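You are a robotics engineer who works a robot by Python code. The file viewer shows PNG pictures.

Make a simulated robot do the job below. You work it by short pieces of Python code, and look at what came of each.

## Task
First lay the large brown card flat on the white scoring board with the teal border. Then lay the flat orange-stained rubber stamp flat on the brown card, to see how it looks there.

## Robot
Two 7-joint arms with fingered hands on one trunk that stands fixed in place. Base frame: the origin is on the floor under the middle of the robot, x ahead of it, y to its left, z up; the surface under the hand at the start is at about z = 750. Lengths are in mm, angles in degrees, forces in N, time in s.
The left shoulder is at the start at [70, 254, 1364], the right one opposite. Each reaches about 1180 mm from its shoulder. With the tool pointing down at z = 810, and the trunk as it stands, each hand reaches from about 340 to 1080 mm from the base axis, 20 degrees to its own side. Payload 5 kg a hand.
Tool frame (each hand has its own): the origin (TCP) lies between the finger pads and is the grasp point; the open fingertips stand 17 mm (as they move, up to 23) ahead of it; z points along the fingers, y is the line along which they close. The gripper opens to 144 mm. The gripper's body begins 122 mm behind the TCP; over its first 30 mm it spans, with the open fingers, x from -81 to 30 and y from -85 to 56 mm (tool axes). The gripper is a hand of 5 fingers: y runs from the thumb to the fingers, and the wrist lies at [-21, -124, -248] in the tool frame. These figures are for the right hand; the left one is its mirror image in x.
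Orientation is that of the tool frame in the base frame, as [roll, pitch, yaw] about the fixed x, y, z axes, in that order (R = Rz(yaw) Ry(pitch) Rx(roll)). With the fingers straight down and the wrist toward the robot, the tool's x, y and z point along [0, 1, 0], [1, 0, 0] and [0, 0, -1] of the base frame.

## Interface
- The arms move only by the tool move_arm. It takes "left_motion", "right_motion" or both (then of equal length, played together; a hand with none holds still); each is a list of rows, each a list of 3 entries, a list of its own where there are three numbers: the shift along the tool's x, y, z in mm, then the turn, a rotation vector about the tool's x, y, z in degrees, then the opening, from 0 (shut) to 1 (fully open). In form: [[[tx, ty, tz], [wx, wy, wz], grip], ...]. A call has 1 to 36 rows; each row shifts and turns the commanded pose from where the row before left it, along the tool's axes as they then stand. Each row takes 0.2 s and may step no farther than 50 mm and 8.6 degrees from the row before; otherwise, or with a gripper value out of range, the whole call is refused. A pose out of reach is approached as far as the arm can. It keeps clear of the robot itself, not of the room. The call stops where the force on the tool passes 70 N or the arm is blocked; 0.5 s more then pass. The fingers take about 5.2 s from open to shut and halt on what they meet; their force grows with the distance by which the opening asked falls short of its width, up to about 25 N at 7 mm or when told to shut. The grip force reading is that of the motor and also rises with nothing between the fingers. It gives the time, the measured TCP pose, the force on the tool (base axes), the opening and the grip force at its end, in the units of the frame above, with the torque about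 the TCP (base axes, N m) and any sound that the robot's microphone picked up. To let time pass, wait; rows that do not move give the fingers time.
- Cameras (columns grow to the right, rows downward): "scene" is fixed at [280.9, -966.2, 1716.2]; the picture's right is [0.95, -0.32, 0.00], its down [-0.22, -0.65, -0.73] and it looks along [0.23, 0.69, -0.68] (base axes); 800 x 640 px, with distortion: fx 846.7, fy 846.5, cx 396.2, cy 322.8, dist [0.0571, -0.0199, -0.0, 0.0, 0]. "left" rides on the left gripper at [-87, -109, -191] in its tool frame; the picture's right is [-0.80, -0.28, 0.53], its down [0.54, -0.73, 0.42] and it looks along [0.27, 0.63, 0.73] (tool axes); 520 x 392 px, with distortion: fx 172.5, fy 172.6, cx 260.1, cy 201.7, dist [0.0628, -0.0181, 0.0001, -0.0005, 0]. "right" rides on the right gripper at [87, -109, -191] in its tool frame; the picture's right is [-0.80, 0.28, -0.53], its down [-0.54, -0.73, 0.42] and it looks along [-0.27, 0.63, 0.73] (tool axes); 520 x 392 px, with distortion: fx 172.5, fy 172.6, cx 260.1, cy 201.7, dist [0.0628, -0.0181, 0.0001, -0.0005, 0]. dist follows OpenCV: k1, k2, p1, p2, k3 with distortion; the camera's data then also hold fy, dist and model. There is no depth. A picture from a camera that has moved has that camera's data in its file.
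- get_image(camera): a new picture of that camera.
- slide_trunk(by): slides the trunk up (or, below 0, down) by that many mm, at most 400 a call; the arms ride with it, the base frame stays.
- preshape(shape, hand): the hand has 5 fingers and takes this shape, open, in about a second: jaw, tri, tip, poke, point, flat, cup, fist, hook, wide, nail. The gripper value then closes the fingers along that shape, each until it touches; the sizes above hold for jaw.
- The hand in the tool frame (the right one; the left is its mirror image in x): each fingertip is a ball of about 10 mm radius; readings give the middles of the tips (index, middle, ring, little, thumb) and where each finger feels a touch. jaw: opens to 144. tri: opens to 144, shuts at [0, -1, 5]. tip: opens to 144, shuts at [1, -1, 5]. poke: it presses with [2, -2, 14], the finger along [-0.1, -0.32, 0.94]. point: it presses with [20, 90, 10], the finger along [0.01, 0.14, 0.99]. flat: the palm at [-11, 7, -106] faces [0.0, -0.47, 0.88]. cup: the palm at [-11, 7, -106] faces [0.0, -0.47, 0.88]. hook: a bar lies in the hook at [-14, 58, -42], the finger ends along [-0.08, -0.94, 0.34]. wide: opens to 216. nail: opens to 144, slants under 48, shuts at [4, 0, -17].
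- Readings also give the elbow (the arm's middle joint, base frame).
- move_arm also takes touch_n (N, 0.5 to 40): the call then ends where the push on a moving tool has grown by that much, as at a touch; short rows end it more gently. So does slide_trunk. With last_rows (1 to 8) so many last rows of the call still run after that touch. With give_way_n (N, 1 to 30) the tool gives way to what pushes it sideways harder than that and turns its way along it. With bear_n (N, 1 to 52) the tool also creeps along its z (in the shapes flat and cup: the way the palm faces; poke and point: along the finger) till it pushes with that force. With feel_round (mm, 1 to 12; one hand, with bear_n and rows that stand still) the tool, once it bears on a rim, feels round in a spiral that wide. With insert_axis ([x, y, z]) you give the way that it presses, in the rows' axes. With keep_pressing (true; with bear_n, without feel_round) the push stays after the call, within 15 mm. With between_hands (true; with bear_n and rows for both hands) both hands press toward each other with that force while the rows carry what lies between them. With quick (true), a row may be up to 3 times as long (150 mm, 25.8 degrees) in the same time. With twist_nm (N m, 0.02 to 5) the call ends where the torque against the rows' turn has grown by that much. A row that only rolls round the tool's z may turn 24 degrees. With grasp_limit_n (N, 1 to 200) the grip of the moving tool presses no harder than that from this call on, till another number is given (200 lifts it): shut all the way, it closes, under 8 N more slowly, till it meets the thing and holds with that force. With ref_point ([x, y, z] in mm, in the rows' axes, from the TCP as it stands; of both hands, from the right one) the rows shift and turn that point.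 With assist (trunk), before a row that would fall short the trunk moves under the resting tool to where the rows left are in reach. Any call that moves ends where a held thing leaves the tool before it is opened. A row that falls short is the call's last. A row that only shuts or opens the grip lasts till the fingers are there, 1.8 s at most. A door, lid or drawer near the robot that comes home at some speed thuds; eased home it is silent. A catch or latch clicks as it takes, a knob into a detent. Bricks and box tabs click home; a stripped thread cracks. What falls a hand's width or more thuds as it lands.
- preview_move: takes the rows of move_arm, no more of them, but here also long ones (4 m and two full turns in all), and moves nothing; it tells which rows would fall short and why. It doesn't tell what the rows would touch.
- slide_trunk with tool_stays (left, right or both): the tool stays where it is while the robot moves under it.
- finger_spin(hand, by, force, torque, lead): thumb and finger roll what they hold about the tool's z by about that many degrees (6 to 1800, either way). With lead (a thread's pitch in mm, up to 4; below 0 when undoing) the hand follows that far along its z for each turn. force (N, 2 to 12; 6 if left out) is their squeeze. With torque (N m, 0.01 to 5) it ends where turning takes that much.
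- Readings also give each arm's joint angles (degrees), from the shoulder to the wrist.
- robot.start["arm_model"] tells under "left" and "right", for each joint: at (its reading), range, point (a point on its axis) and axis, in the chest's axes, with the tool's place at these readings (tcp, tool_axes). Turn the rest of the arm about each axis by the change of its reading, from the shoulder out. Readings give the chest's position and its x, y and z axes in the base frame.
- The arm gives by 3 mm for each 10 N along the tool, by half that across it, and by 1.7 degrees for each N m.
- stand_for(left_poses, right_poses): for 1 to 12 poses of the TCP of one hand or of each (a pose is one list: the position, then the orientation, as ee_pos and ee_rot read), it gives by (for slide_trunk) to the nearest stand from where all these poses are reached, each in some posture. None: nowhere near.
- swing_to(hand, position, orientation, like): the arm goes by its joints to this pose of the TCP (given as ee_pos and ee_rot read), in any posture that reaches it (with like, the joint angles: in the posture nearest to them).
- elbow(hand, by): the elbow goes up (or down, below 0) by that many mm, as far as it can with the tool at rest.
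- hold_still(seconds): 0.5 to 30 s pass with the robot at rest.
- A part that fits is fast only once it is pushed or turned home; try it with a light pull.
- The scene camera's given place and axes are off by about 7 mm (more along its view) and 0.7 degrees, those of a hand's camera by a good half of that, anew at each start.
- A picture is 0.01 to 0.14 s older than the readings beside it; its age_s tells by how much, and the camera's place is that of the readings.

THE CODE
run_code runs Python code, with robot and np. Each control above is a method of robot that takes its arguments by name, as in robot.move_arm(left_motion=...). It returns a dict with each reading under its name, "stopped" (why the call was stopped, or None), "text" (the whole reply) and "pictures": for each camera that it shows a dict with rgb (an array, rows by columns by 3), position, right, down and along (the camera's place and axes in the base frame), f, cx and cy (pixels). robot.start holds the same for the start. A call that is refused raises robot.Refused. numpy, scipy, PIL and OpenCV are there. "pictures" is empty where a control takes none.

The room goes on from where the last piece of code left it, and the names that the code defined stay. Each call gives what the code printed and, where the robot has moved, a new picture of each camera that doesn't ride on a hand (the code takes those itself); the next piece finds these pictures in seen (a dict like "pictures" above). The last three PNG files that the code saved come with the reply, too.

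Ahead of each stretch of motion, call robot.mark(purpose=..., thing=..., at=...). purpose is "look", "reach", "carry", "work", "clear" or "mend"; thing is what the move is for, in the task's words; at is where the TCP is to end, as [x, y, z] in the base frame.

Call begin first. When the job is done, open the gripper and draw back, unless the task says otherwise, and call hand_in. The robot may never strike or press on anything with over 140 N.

Request:
begin()

```text
The code runs in /workdir/runs/start0.
clock: 0.0
left_ee_pos: [779.6, 292.1, 992.1]
left_ee_rot: [-180.0, 0.0, 89.9]
left_contact_force: [0.5, -0.8, -0.2]
left_ft_torque: [0.01, -0.01, -0.02]
left_width: 143.6
left_gripper_force: 0.0
left_shape: jaw
left_fingertips: [[-9.1, 80.6, 5.1], [15.7, 81.7, 6.3], [38.9, 83.5, 0.1], [61.0, 79.4, -26.2], [-0.2, -83.1, 2.9]]
left_joint angles: [31.2, 30.3, -19.1, 106.6, 26.1, -89.6, 24.5]
left_elbow: [309.7, 480.1, 1032.6]
right_ee_pos: [726.5, -406.8, 934.6]
right_ee_rot: [-179.9, -0.1, 90.0]
right_contact_force: [-0.2, -0.4, 0.5]
right_ft_torque: [0.03, 0.01, 0.0]
right_width: 143.6
right_gripper_force: 0.0
right_shape: jaw
right_fingertips: [[8.6, 80.9, 5.0], [-16.1, 82.6, 6.7], [-39.9, 83.4, 0.8], [-60.7, 80.1, -25.9], [-0.3, -83.0, 3.1]]
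right_joint angles: [23.3, 52.7, -24.6, 108.6, -140.5, 71.0, -148.5]
right_elbow: [218.5, -617.7, 1104.6]
trunk travel left (down, up): [-461.0, 479.0]
chest position: [6.6, -0.3, 1363.3]
chest axes: [[1.0, -0.0002, -0.0051], [0.0002, 1.0, 0.0007], [0.0051, -0.0007, 1.0]]
at 0 s; pictures: scene
```

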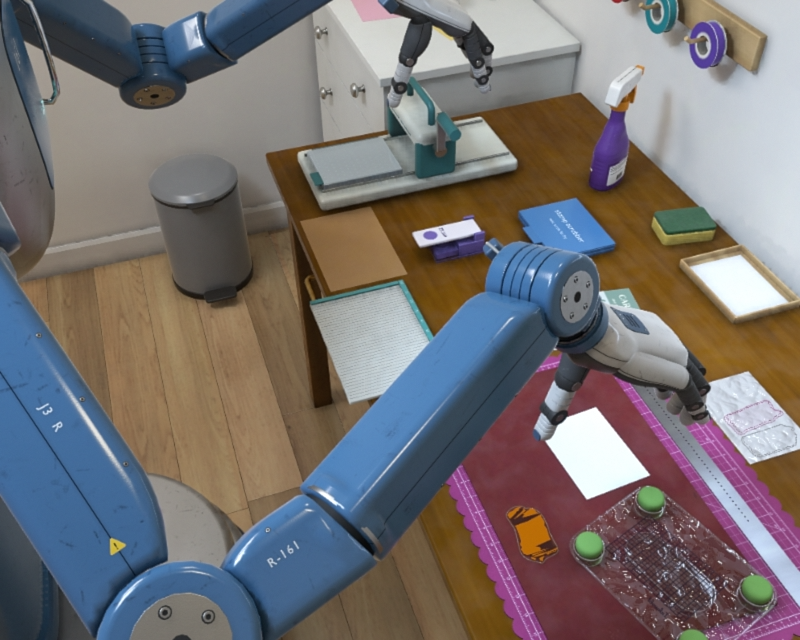

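```python
from PIL import Image
import cv2
print(robot.start.keys())
P={}
for c in ['scene','left','right']:
    r=robot.get_image(camera=c)
    p=r['pictures'][c]; P[c]=p
    print(c,{k:v for k,v in p.items() if k!='rgb'})
    im=Image.fromarray(p['rgb']); im=im.resize((im.width*2,im.height*2),Image.LANCZOS); im.save(c+'.png')
print(robot.start['arm_model'])
```

```text
dict_keys(['stopped', 'text', 'clock', 'left_ee_pos', 'left_ee_rot', 'left_contact_force', 'left_ft_torque', 'left_width', 'left_gripper_force', 'left_shape', 'left_fingertips', 'left_joint angles', 'left_elbow', 'right_ee_pos', 'right_ee_rot', 'right_contact_force', 'right_ft_torque', 'right_width', 'right_gripper_force', 'right_shape', 'right_fingertips', 'right_joint angles', 'right_elbow', 'trunk travel left (down, up)', 'chest position', 'chest axes', 'pictures', 'arm_model'])
scene {'position': array([ 280.9, -966.2, 1716.2]), 'right': array([ 0.9484, -0.3171,  0.    ]), 'down': array([-0.2158, -0.6455, -0.7326]), 'along': array([ 0.2323,  0.6948, -0.6807]), 'f': 846.7, 'cx': 396.2, 'cy': 322.8, 'fy': 846.5, 'dist': array([ 0.0571, -0.0199, -0.    ,  0.    ,  0.    ]), 'model': 'radial', 'age_s': 0.081}
left {'position': array([ 669.8,  204.2, 1183.7]), 'right': array([-0.285 , -0.7963, -0.5337]), 'down': array([-0.7261,  0.5428, -0.4221]), 'along': array([ 0.6257,  0.2672, -0.7329]), 'f': 172.5, 'cx': 260.1, 'cy': 201.7, 'fy': 172.6, 'dist': array([ 0.0628, -0.0181,  0.0001, -0.0005,  0.    ]), 'model': 'radial', 'age_s': 0.042}
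right {'position': array([ 618.9, -320.6, 1125.7]), 'right': array([ 0.2844, -0.7969,  0.5331]), 'down': array([-0.726 , -0.5422, -0.4232]), 'along': array([ 0.6262, -0.2666, -0.7326]), 'f': 172.5, 'cx': 260.1, 'cy': 201.7, 'fy': 172.6, 'dist': array([ 0.0628, -0.0181,  0.0001, -0.0005,  0.    ]), 'model': 'radial', 'age_s': 0.044}
{'left': {'at': [31.17, 30.34, -19.12, 106.6, 26.12, -89.58, 24.54], 'range': [[-66.0, 170.0], [-23.0, 147.0], [-147.0, 147.0], [2.0, 144.0], [-164.0, 164.0], [-115.0, 115.0], [-172.0, 172.0]], 'point': [[63.0, 172.6, 0.7], [63.0, 254.7, 0.6], [126.2, 325.5, -102.8], [305.2, 480.9, -331.7], [429.8, 437.7, -277.2], [643.1, 315.8, -116.2], [676.6, 315.8, -159.8]], 'axis': [[0.0, -1.0, 0.0007], [0.8529, 0.0004, 0.5221], [-0.4506, -0.5046, 0.7365], [-0.0302, -0.8159, -0.5775], [-0.7263, 0.4149, -0.5481], [-0.3295, -0.9099, -0.2521], [-0.6086, 0.0005, 0.7935]], 'slides': [False, False, False, False, False, False, False], 'tcp': [769.5, 294.3, -363.3], 'tool_axes': [[-0.0001, 1.0, -0.0008], [1.0, 0.0001, 0.0085], [0.0085, -0.0008, -1.0]]}, 'right': {'at': [23.26, 52.75, -24.63, 108.64, -140.5, 71.04, -148.55], 'range': [[-66.0, 170.0], [-23.0, 147.0], [-147.0, 147.0], [2.0, 144.0], [-164.0, 164.0], [-115.0, 115.0], [-172.0, 172.0]], 'point': [[63.0, -170.7, 0.9], [63.0, -252.8, 0.9], [96.9, -364.6, -76.9], [210.2, -616.6, -256.4], [344.9, -572.1, -242.0], [591.0, -427.1, -173.5], [624.5, -427.1, -217.1]], 'axis': [[0.0, -1.0, 0.0007], [-0.9166, -0.0003, -0.3997], [0.242, -0.7963, -0.5543], [0.0928, -0.5497, 0.8302], [0.8379, 0.4936, 0.2332], [-0.4138, 0.8529, -0.3185], [0.609, -0.0007, -0.7932]], 'slides': [False, False, False, False, False, False, False], 'tcp': [717.6, -406.0, -420.6], 'tool_axes': [[0.0002, 1.0, -0.0008], [1.0, -0.0002, 0.009], [0.009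, -0.0008, -1.0]]}}
at 0 s; pictures: scene.png, left.png, right.png
```

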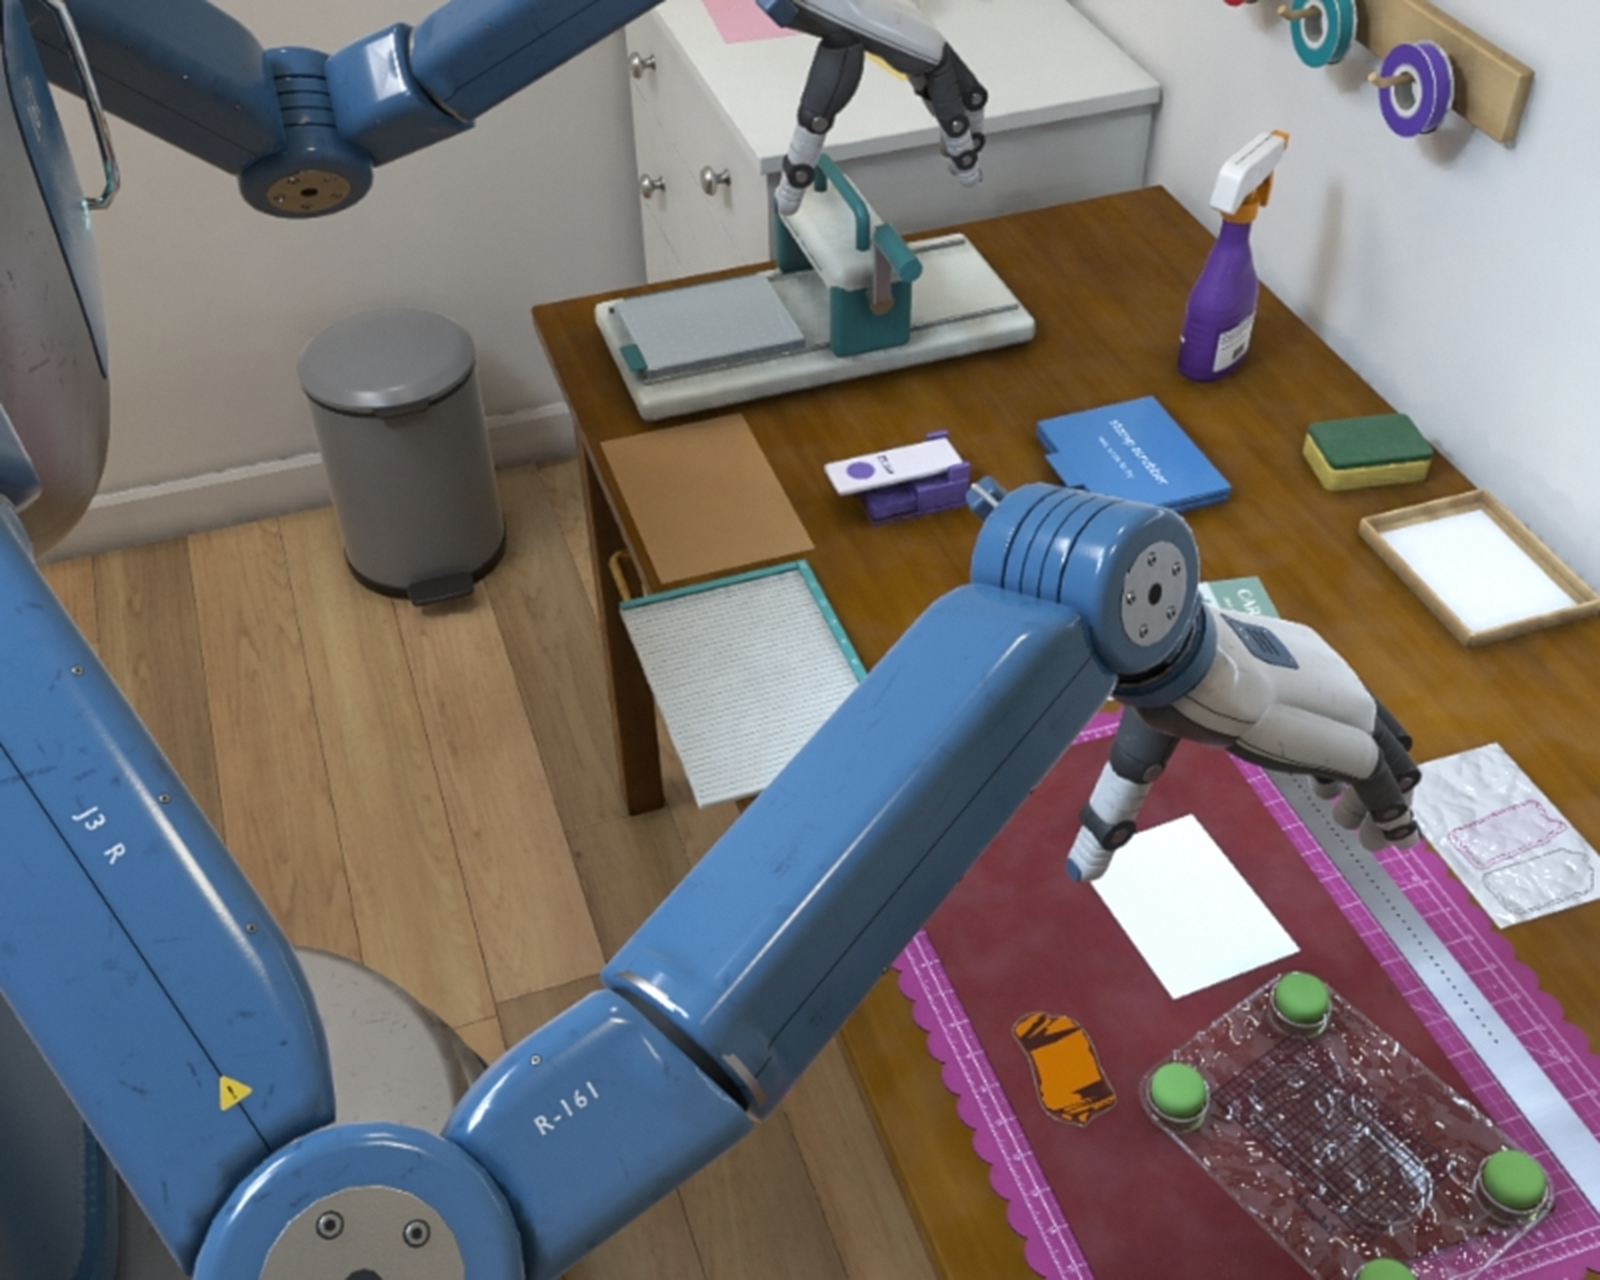

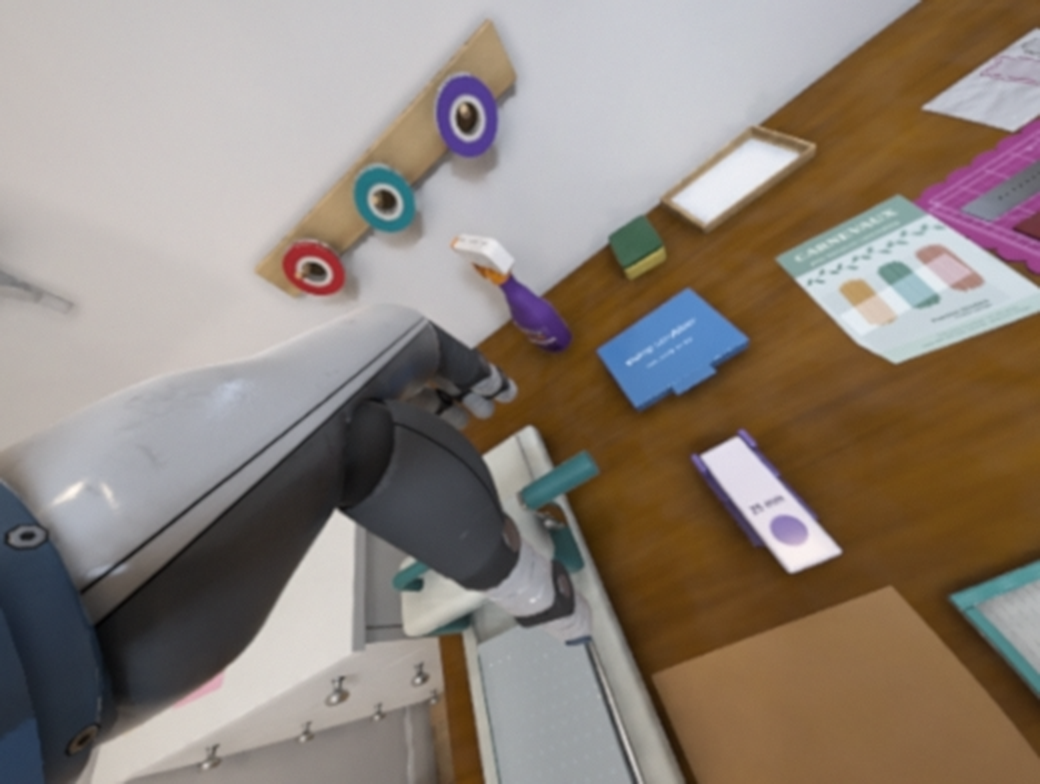

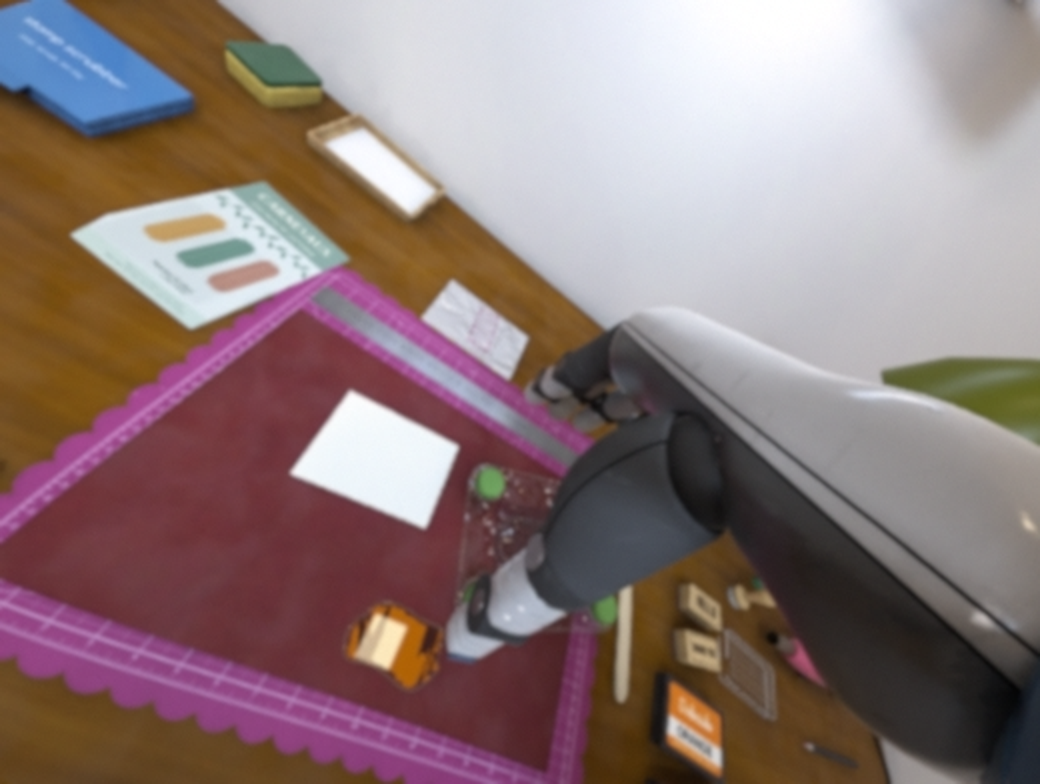

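```python
from scipy.spatial.transform import Rotation as Rot
from PIL import ImageDraw
def K(p): return np.array([[p['f'],0,p['cx']],[0,p.get('fy',p['f']),p['cy']],[0,0,1]])
def Rc(p): return np.array([p['right'],p['down'],p['along']])
def proj(p,X):
    X=np.asarray(X,float); Y=(X-p['position'])@Rc(p).T
    x=Y[...,0]/Y[...,2]; y=Y[...,1]/Y[...,2]; r2=x*x+y*y
    k1,k2,p1,p2,k3=p['dist']; d=1+k1*r2+k2*r2*r2+k3*r2**3
    xd=x*d+2*p1*x*y+p2*(r2+2*x*x); yd=y*d+p1*(r2+2*y*y)+2*p2*x*y
    uv=np.stack([p['f']*xd+p['cx'],p['fy']*yd+p['cy']],-1)
    uv[(Y[...,2]<=0)|(r2>4.2)]=-1e4
    return uv
def ray(p,uv):
    q=cv2.undistortPointsIter(np.array([[uv]],float),K(p),np.array(p['dist']),None,None,(3,100,1e-9))[0,0]
    d=np.array([q[0],q[1],1])@Rc(p); return d/np.linalg.norm(d)
def onz(p,uv,z=750):
    d=ray(p,uv); return p['position']+d*(z-p['position'][2])/d[2]
def tri(*obs):
    A=np.zeros((3,3));b=np.zeros(3)
    for p,uv in obs:
        d=ray(p,uv);M=np.eye(3)-np.outer(d,d);A+=M;b+=M@p['position']
    X=np.linalg.solve(A,b)
    return X,[round(float(np.linalg.norm(np.cross(X-p['position'],ray(p,uv)))),1) for p,uv in obs]
def ortho(p,xr,yr,z=750,s=2,name='o.png',grid=50):
    # up = +x, left = +y
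    xs=np.arange(xr[1],xr[0],-1/s); ys=np.arange(yr[1],yr[0],-1/s)
    X,Y=np.meshgrid(xs,ys,indexing='ij')
    uv=proj(p,np.stack([X,Y,np.full_like(X,z)],-1)).astype(np.float32)
    im=Image.fromarray(cv2.remap(p['rgb'],uv[...,0],uv[...,1],cv2.INTER_CUBIC))
    d=ImageDraw.Draw(im,'RGBA')
    if grid:
        for x in range(int(np.ceil(xr[0]/grid))*grid,xr[1],grid):
            v=(xr[1]-x)*s; d.line([(0,v),(im.width,v)],fill=(0,255,255,70)); d.text((2,v),str(x),fill=(255,255,0,255))
        for y in range(int(np.ceil(yr[0]/grid))*grid,yr[1],grid):
            u=(yr[1]-y)*s; d.line([(u,0),(u,im.height)],fill=(0,255,255,70)); d.text((u+2,2),str(y),fill=(255,255,0,255))
    im.save(name); return im
def crop(p,box,s,name):
    im=Image.fromarray(p['rgb']).crop(box); im=im.resize((im.width*s,im.height*s),Image.BICUBIC); im.save(name)
np.set_printoptions(precision=1,suppress=True)
ortho(P['scene'],(400,1250),(-650,650),s=1.1,name='a.png')
crop(P['scene'],(270,180,470,420),5,'b.png')
crop(P['scene'],(480,480,600,590),8,'c.png')
```

```text
at 0 s; pictures: a.png, b.png, c.png
```

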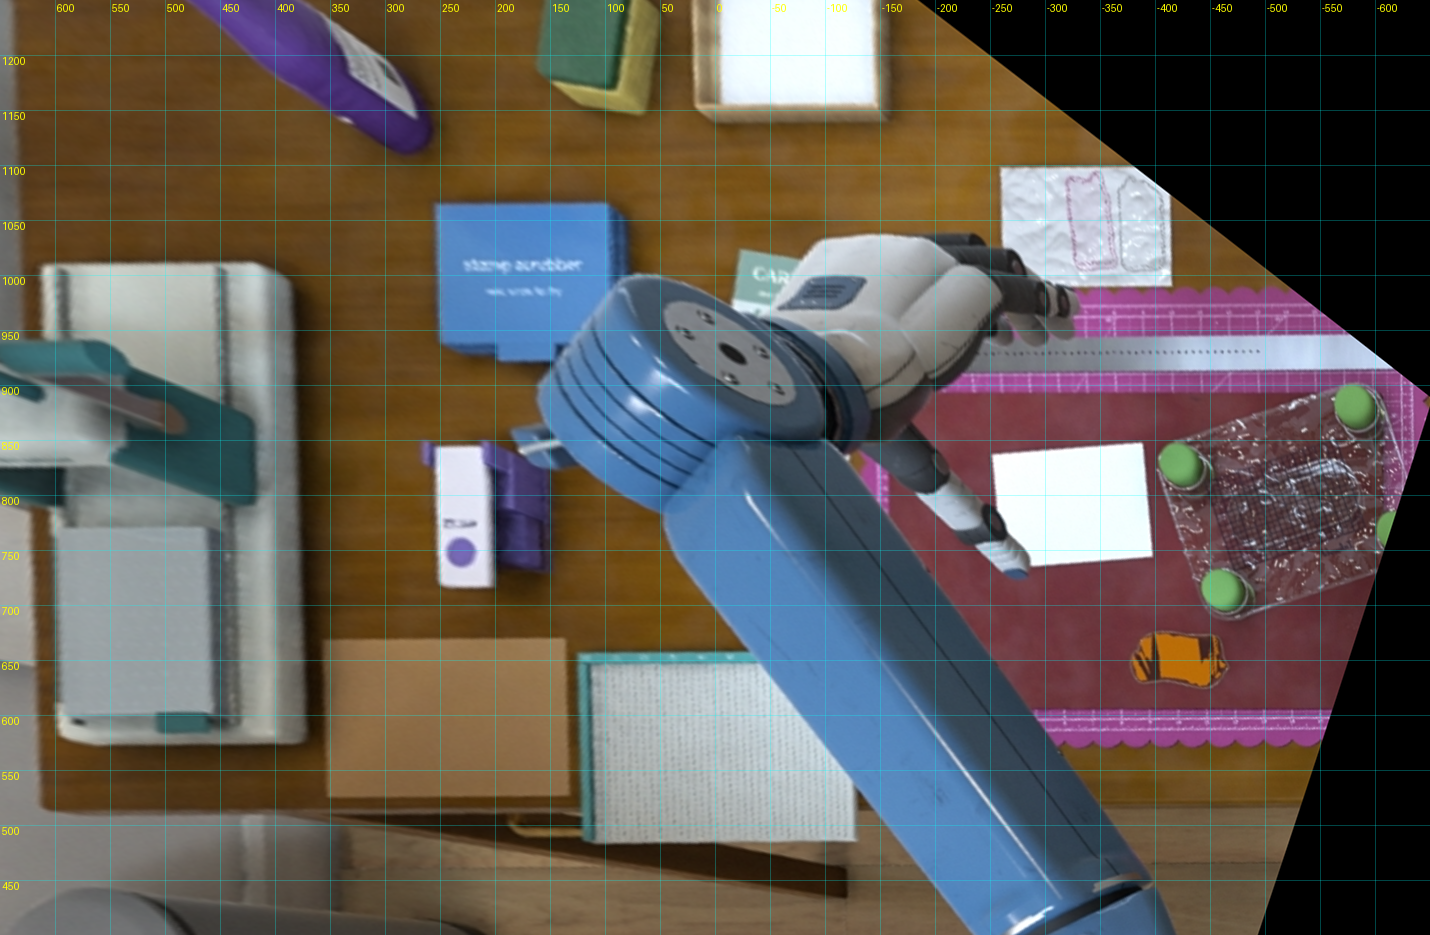

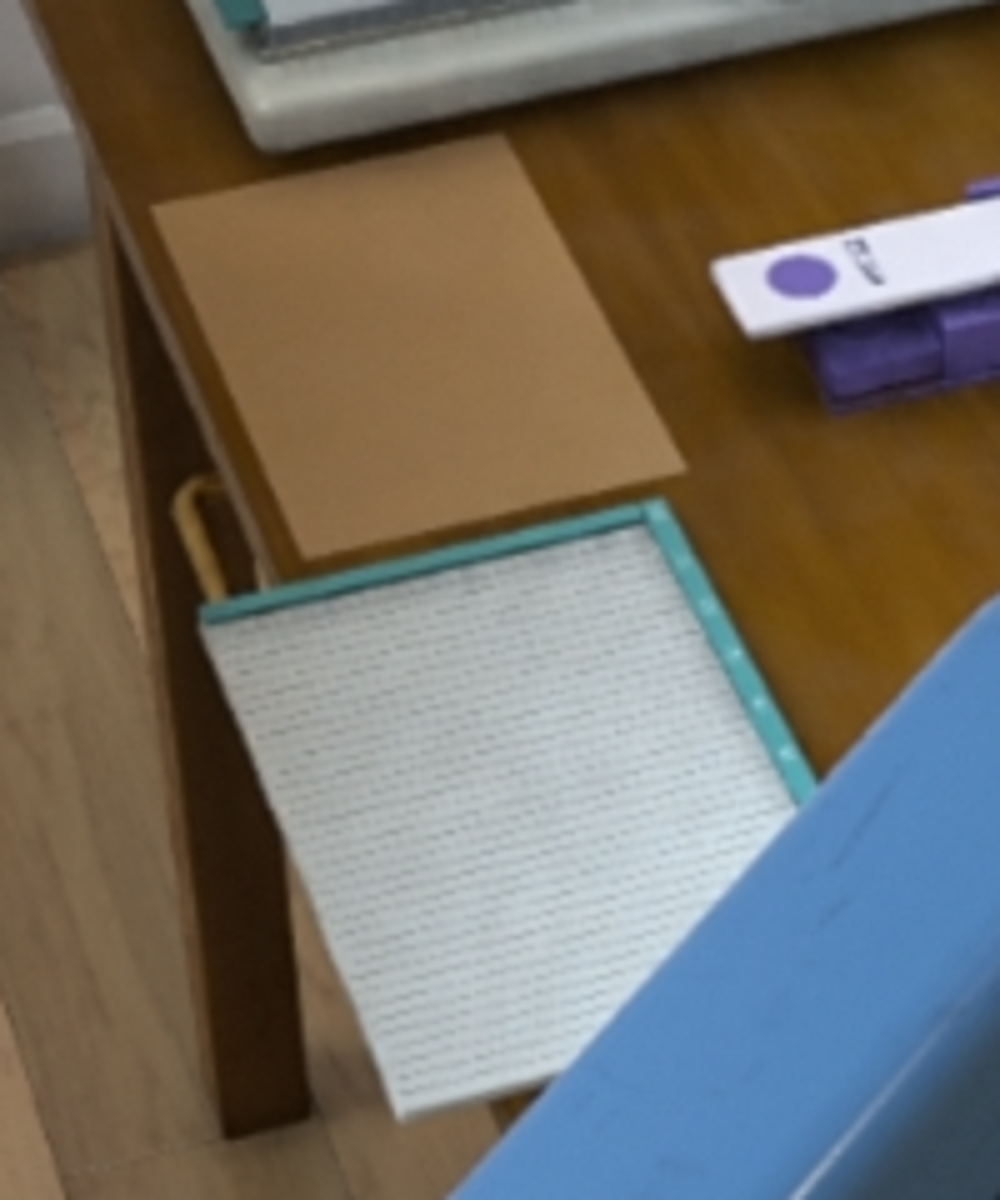

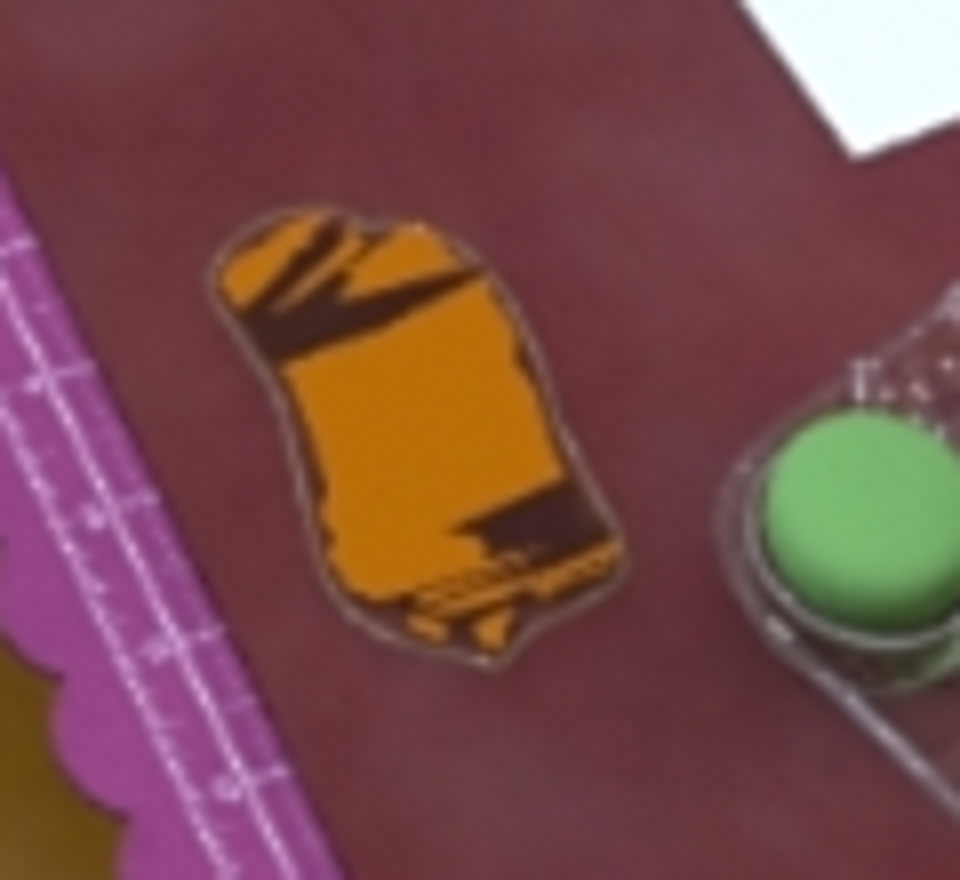

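```python
ortho(P['left'],(400,1250),(-650,650),s=1.1,name='a.png')
ortho(P['right'],(400,1250),(-650,650),s=1.1,name='b.png')
ortho(P['scene'],(580,740),(-520,-330),z=755,s=5,name='c.png',grid=10)
S=P['scene'];L=P['left'];Rr=P['right']
def cb(u,v): return (270+(u+.5)/5-.5,180+(v+.5)/5-.5)
def h(u,v): return ((u+.5)/2-.5,(v+.5)/2-.5)
for n,uv in dict(c1=(151,207),c2=(500,132),c3=(687,469),c4=(305,559),b1=(200,608),b2=(662,499),b3=(400,1112)).items(): print(n,onz(S,cb(*uv)))
print(tri((S,cb(687,469)),(L,h(892,586))))
print(tri((S,cb(500,132)),(L,h(652,676))))
print(tri((S,cb(662,499)),(L,h(950,596))))
print(tri((S,h(1192,815)),(Rr,h(351,390))))
print(tri((S,h(1299,949)),(Rr,h(460,448))))
print(tri((S,h(1174,998)),(Rr,h(425,528))))
```

```text
c1 [526.1 351.5 750. ]
c2 [668.  356.6 750. ]
c3 [670.1 137.  750. ]
c4 [527.6 132.7 750. ]
b1 [486.5 119.2 750. ]
b2 [656.3 124.  750. ]
b3 [ 487.2 -125.5  750. ]
(array([663.3, 125. , 761. ]), [2.4, 2.4])
(array([660.1, 332.6, 767.9]), [0.9, 0.9])
(array([646.9, 102.5, 769.6]), [1.9, 1.9])
(array([ 817.3, -268.8,  768.4]), [7.8, 7.8])
(array([ 825.3, -401.3,  769.5]), [9.3, 9.3])
(array([ 728.3, -406.9,  767.4]), [8.1, 8.1])
at 0 s; pictures: a.png, b.png, c.png
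```

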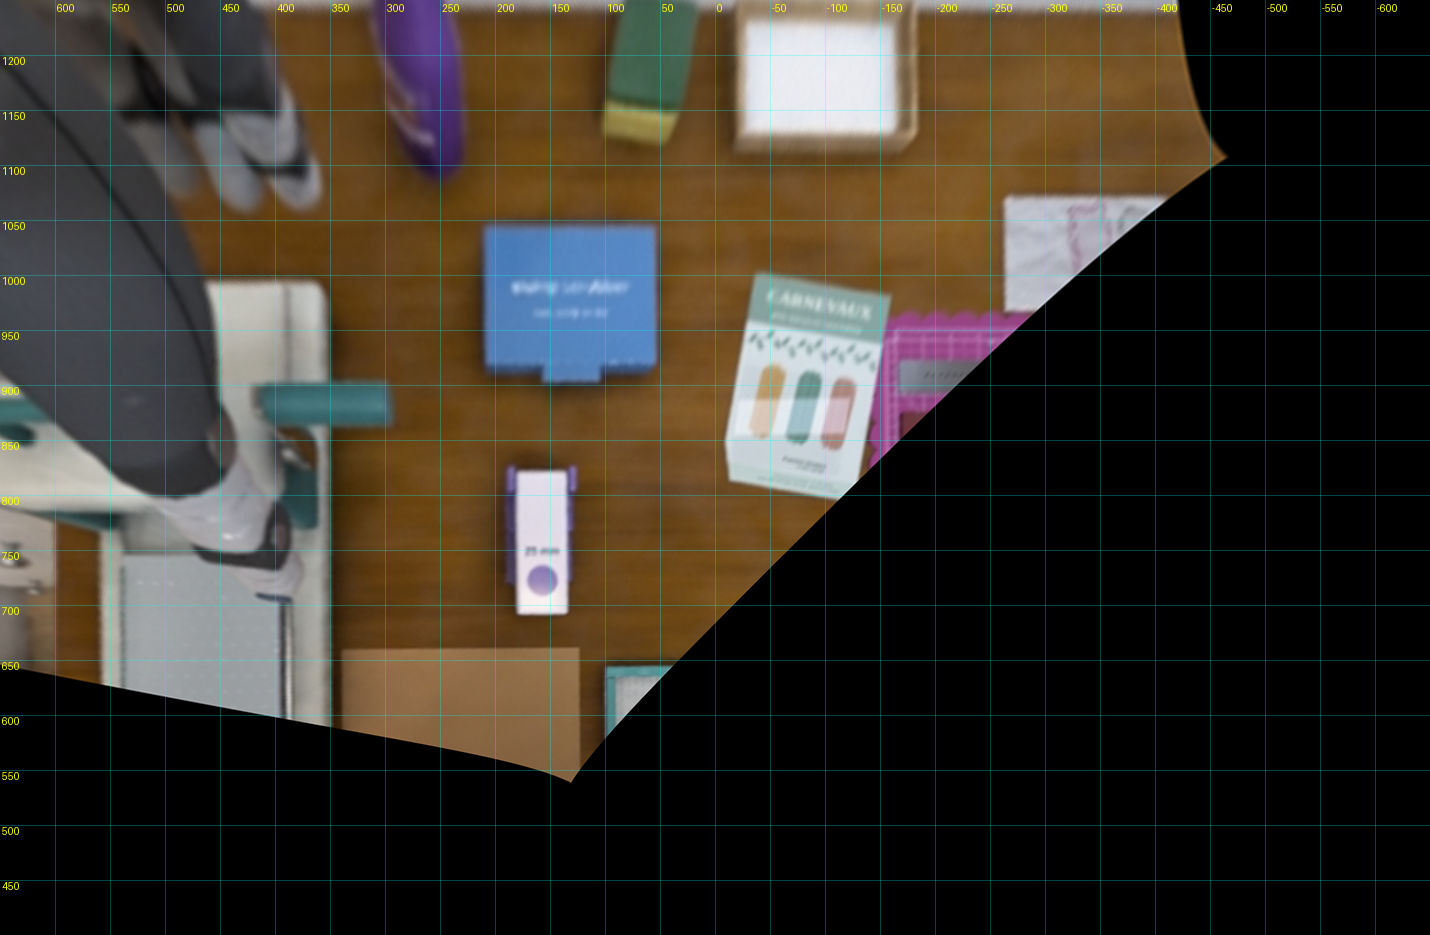

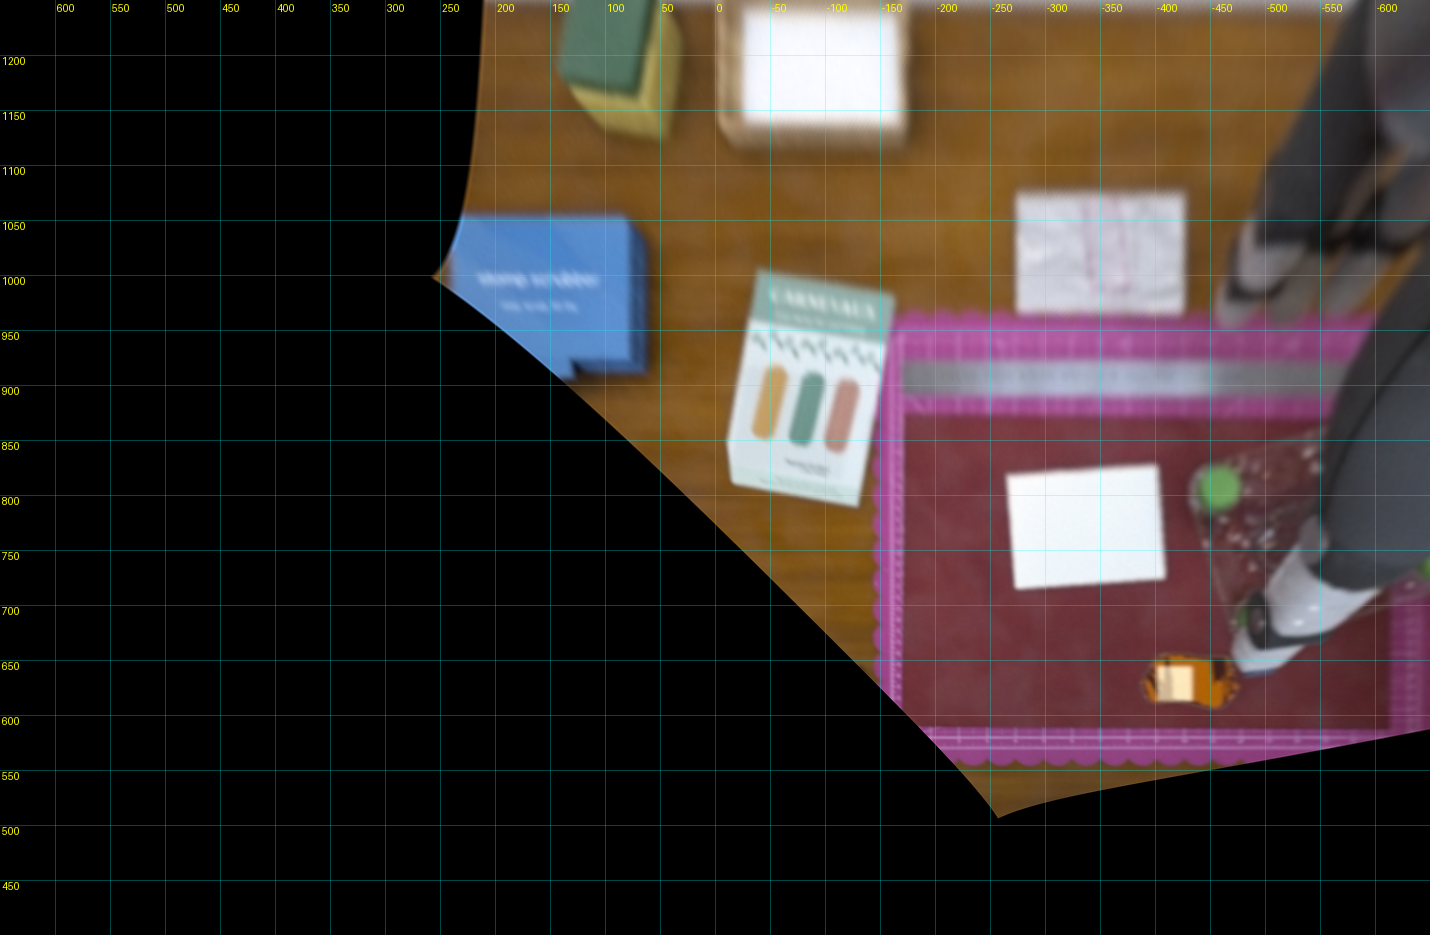

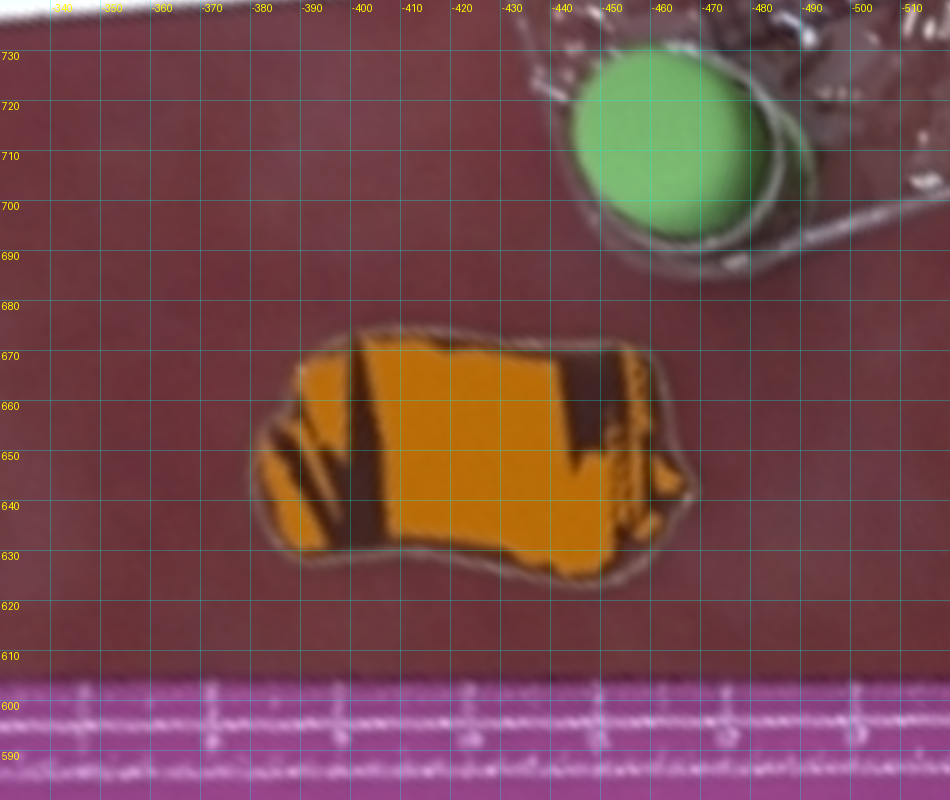

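```python
from scipy.optimize import least_squares
def o2raw(p,u,v): return proj(p,np.array([[1250-v/1.1,650-u/1.1,750.]]))[0]
feats=[ # z, sigma z, obs
(750.4,.5,[('scene',S,cb(687,469)),('left',L,o2raw(L,579,648))]),
(750.4,.5,[('scene',S,cb(500,132)),('left',L,o2raw(L,342,650))]),
(751,1,[('scene',S,o2raw(S,739,250)),('left',L,o2raw(L,756,273)),('right',Rr,o2raw(Rr,757,269))]),
(751,1,[('left',L,o2raw(L,891,295)),('right',Rr,o2raw(Rr,895,294))]),
(751,1,[('left',L,o2raw(L,729,480)),('right',Rr,o2raw(Rr,731,483))]),
(751,1,[('scene',S,o2raw(S,1001,168)),('left',L,o2raw(L,1005,198)),('right',Rr,o2raw(Rr,1016,192))]),
(751,1,[('left',L,o2raw(L,1005,311)),('right',Rr,o2raw(Rr,1016,314))]),
(751,1,[('scene',S,o2raw(S,1171,286)),('right',Rr,o2raw(Rr,1186,314))]),
(755,3,[('scene',S,o2raw(S,992,454)),('right',Rr,o2raw(Rr,1006,474))]),
(755,3,[('scene',S,o2raw(S,1143,443)),('right',Rr,o2raw(Rr,1158,465))]),
(755,3,[('scene',S,o2raw(S,1153,556)),('right',Rr,o2raw(Rr,1166,578))]),
]
def RR(rpy): return Rot.from_euler('xyz',rpy,degrees=True).as_matrix()
def tips(r,hd): return np.array(r[hd+'_ee_pos'])+np.array(r[hd+'_fingertips'])@RR(r[hd+'_ee_rot']).T
known=[(tips(robot.start,'right')[4],'scene',S,h(1089,862),2.0),(tips(robot.start,'left')[4],'scene',S,h(788,201),2.0)]
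def adj(p,d):
    q=dict(p); M=Rc(p); q['position']=p['position']+d[:3]@M
    M2=Rot.from_rotvec(np.radians(d[3:])).as_matrix()@M
    q['right'],q['down'],q['along']=M2; return q
cams=['scene','left','right']
def bundle():
    x0=np.concatenate([np.zeros(18)]+[onz(f[2][0][1],f[2][0][2],f[0]) for f in feats])
    def res(x):
        D={c:x[6*i:6*i+6] for i,c in enumerate(cams)}
        r=list(D['scene']/[5,5,9,.5,.5,.5])+list(D['left']/[3,3,4,.3,.3,.3])+list(D['right']/[3,3,4,.3,.3,.3])
        for i,(z,sz,obs) in enumerate(feats):
            X=x[18+3*i:21+3*i]; r.append((X[2]-z)/sz)
            for c,p,uv in obs: r+=list((proj(adj(p,D[c]),X[None])[0]-uv)/0.5)
        for X,c,p,uv,sg in known: r+=list((proj(adj(p,D[c]),X[None])[0]-uv)/sg)
        return np.array(r)
    s=least_squares(res,x0); x=s.x
    print('cost',s.cost,'max',np.abs(s.fun).max())
    return {c:x[6*i:6*i+6] for i,c in enumerate(cams)},x[18:].reshape(-1,3)
D,XX=bundle(); print({c:np.round(D[c],2).tolist() for c in D}); print(XX)
S2=adj(S,D['scene'])
for n,uv,z in [('c1',(151,207),750),('c2',(500,132),750),('c3',(687,469),750),('c4',(305,559),750),('b1',(200,608),760),('b2',(662,499),760),('b3',(400,1112),756),('b4',(203,626),756),('b5',(645,525),756),('edge',(275,580),750),('edge',(110,190),750),('handle',(180,500),690)]: print(n,onz(S2,cb(*uv),z))
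print(onz(S2,h(533,308)),onz(S2,h(842,1030)))

def Rtool(theta,psi=0):
    t=np.radians(theta); z=np.array([np.cos(t),0,-np.sin(t)]); y=np.array([np.sin(t),0,np.cos(t)])
    return Rot.from_euler('z',psi,degrees=True).as_matrix()@np.array([np.cross(y,z),y,z]).T
def rpy(M): return Rot.from_matrix(M).as_euler('xyz',degrees=True)
def rows_from(p0,R0,poses):
    rows=[]
    for p,M,g in poses:
        rows.append([(R0.T@(np.array(p)-p0)).tolist(),np.degrees(Rot.from_matrix(R0.T@M).as_rotvec()).tolist(),float(g)]); p0=np.array(p,float);R0=M
    return rows
st=robot.start
pl=np.array(st['left_ee_pos']);Rl=RR(st['left_ee_rot'])
for psi in [0,-20,-35]:
    poses=[((520,235,800),Rtool(50,0),1),((510,235,712),Rtool(50,0),1),((450,235,712),Rtool(50,0),1),((455,235,745),Rtool(20,psi/2),.5),((475,235,750),Rtool(0,psi),0),((475,235,790),Rtool(0,psi),0),((450,-15,790),Rtool(0,psi),0),((450,-15,757),Rtool(0,psi),0)]
    print(psi,robot.preview_move(left_motion=rows_from(pl,Rl,poses))['text'])
```

```text
cost 10.013602984783786 max 1.3281597398385623
{'scene': [-2.77, 1.86, 8.2, 0.35, 0.15, -0.66], 'left': [-0.69, 0.54, -4.02, -0.25, -0.23, 0.09], 'right': [-0.25, -1.97, 3.94, -0.01, -0.04, 0.23]}
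[[ 658.6  120.8  750.5]
 [ 657.6  337.1  750.4]
 [1001.7  -42.2  751.6]
 [ 981.3 -166.1  751.6]
 [ 812.2  -17.6  750.6]
 [1073.9 -274.7  750.4]
 [ 967.4 -273.2  750.4]
 [ 967.6 -426.3  751.3]
 [ 818.6 -266.1  754.2]
 [ 826.9 -401.4  755.2]
 [ 726.6 -408.9  755.1]]
c1 [518.4 335.3 750. ]
c2 [657.8 337.3 750. ]
c3 [658.8 121.6 750. ]
c4 [518.7 120.  750. ]
b1 [476.1  96.3 760. ]
b2 [641.3  97.9 760. ]
b3 [ 476.3 -138.8  756. ]
b4 [475.6  91.6 756. ]
b5 [632.8  91.3 756. ]
edge [506.  112.9 750. ]
edge [506.3 351.  750. ]
handle [498.8 235.3 690. ]
[509.9 588.  750. ] [ 510.3 -355.7  750. ]
0 every row is in reach
left fingertips at the last pose, as now bent (base frame): [[454.0, -23.0, 839.0], [455.0, 2.0, 840.0], [449.0, 25.0, 841.0], [423.0, 47.0, 838.0], [452.0, -14.0, 675.0]]
-20 every row is in reach
left fingertips at the last pose, as now bent (base frame): [[451.0, -24.0, 839.0], [460.0, -1.0, 840.0], [463.0, 23.0, 841.0], [446.0, 52.0, 838.0], [452.0, -15.0, 675.0]]
-35 every row is in reach
left fingertips at the last pose, as now bent (base frame): [[448.0, -24.0, 839.0], [463.0, -4.0, 840.0], [472.0, 18.0, 841.0], [463.0, 51.0, 838.0], [452.0, -16.0, 675.0]]
at 0 s; pictures: scene
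```

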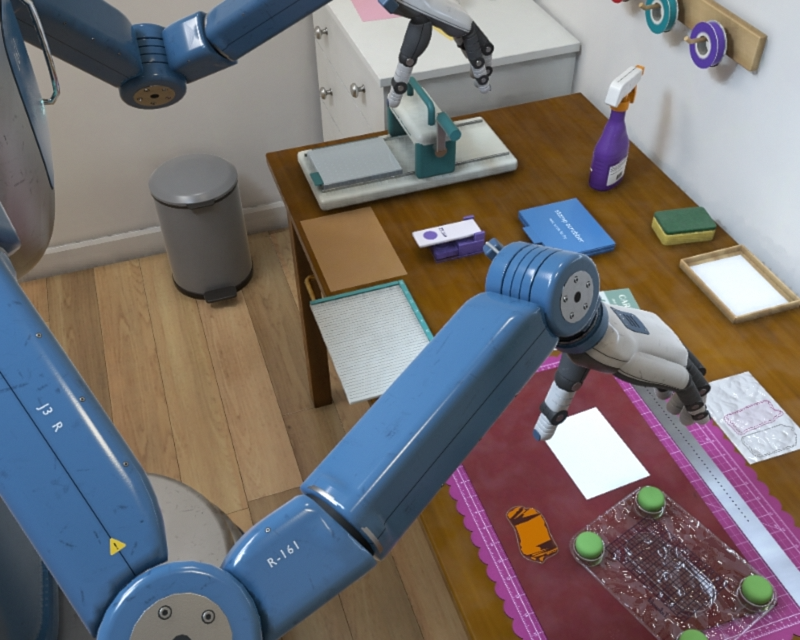

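```python
from scipy.spatial.transform import Slerp
from scipy.interpolate import PchipInterpolator
last=robot.start
def pose(hd): return np.array(last[hd+'_ee_pos'],float),RR(last[hd+'_ee_rot'])
def show(hd,r=None):
    r=r or last
    print('t',r['clock'],'stopped',r['stopped'])
    for k in ['ee_pos','ee_rot','contact_force','width','gripper_force','fingertips','joint angles']: print(' ',k,r[hd+'_'+k])
    print('  tips base',np.round(tips(r,hd),1).tolist())
    for k in r:
        if k not in robot.start: print('  *',k,r[k])
def plan(hd,wps,g0,step=38,rstep=6.5,nmin=2,ease=True,start=None):
    p0,R0=start or pose(hd)
    ps=[p0]+[np.array(w[0],float) for w in wps]; Rs=[R0]+[w[1] for w in wps]; gs=[g0]+[w[2] for w in wps]
    c=[0]
    for i in range(len(wps)):
        c.append(c[-1]+max(np.linalg.norm(ps[i+1]-ps[i])/step,np.degrees(Rot.from_matrix(Rs[i].T@Rs[i+1]).magnitude())/rstep,abs(gs[i+1]-gs[i])*22,1e-3))
    c=np.array(c); n=max(nmin,int(np.ceil(c[-1]+(1.5 if ease else 0))))
    w=np.ones(n)
    if ease and n>=4: w[0]=w[-1]=.45; w[1]=w[-2]=.8
    s=np.cumsum(w)/w.sum()*c[-1]; s[-1]=c[-1]
    pi=PchipInterpolator(c,np.array(ps)); sl=Slerp(c,Rot.from_matrix(np.array(Rs)))
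    poses=[(pi(t),sl(t).as_matrix(),float(np.clip(np.interp(t,c,gs),0,1))) for t in s]
    return rows_from(p0,R0,poses),poses
def run(hd,rows,**kw):
    global last
    last=robot.move_arm(**{hd+'_motion':rows},**kw); show(hd); return last
def pic(c,name=None,s=2):
    p=robot.get_image(camera=c)['pictures'][c]
    if name:
        im=Image.fromarray(p['rgb']); im.resize((im.width*s,im.height*s),Image.LANCZOS).save(name)
    return p
robot.mark(purpose='reach',thing='large brown card',at=[521,225,712])
rows,ps=plan('left',[((521,225,790),Rtool(50),1)],1,step=32)
print(len(rows),[np.round(p+M@[0,-83,3]).tolist() for p,M,g in ps])
run('left',rows)
L1=pic('left','a.png'); S_1=pic('scene','b.png'); r1=last
```

```text
12 [[686.0, 289.0, 978.0], [666.0, 284.0, 958.0], [643.0, 278.0, 933.0], [619.0, 271.0, 909.0], [596.0, 265.0, 884.0], [573.0, 259.0, 860.0], [551.0, 252.0, 836.0], [529.0, 246.0, 811.0], [507.0, 239.0, 787.0], [486.0, 233.0, 764.0], [469.0, 228.0, 745.0], [459.0, 225.0, 734.0]]
t 3.0 stopped None
  ee_pos [521.4, 224.0, 790.6]
  ee_rot [140.2, 0.0, 90.0]
  contact_force [0.1, 1.2, -0.7]
  width 143.7
  gripper_force 0.1
  fingertips [[-9.1, 80.6, 5.1], [15.7, 81.7, 6.3], [38.9, 83.5, 0.1], [60.9, 80.2, -26.7], [-0.2, -83.1, 2.9]]
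  joint angles [-33.8, 9.7, -7.3, 121.9, -43.7, -15.1, 49.2]
  tips base [[586.6, 214.9, 838.3], [588.2, 239.7, 838.1], [585.6, 262.9, 844.0], [565.9, 284.9, 862.4], [459.4, 223.8, 735.2]]
  * left joints allow a turn about the tool's z of [290.0, -10.0]
at 3 s; pictures: scene, a.png, b.png
```

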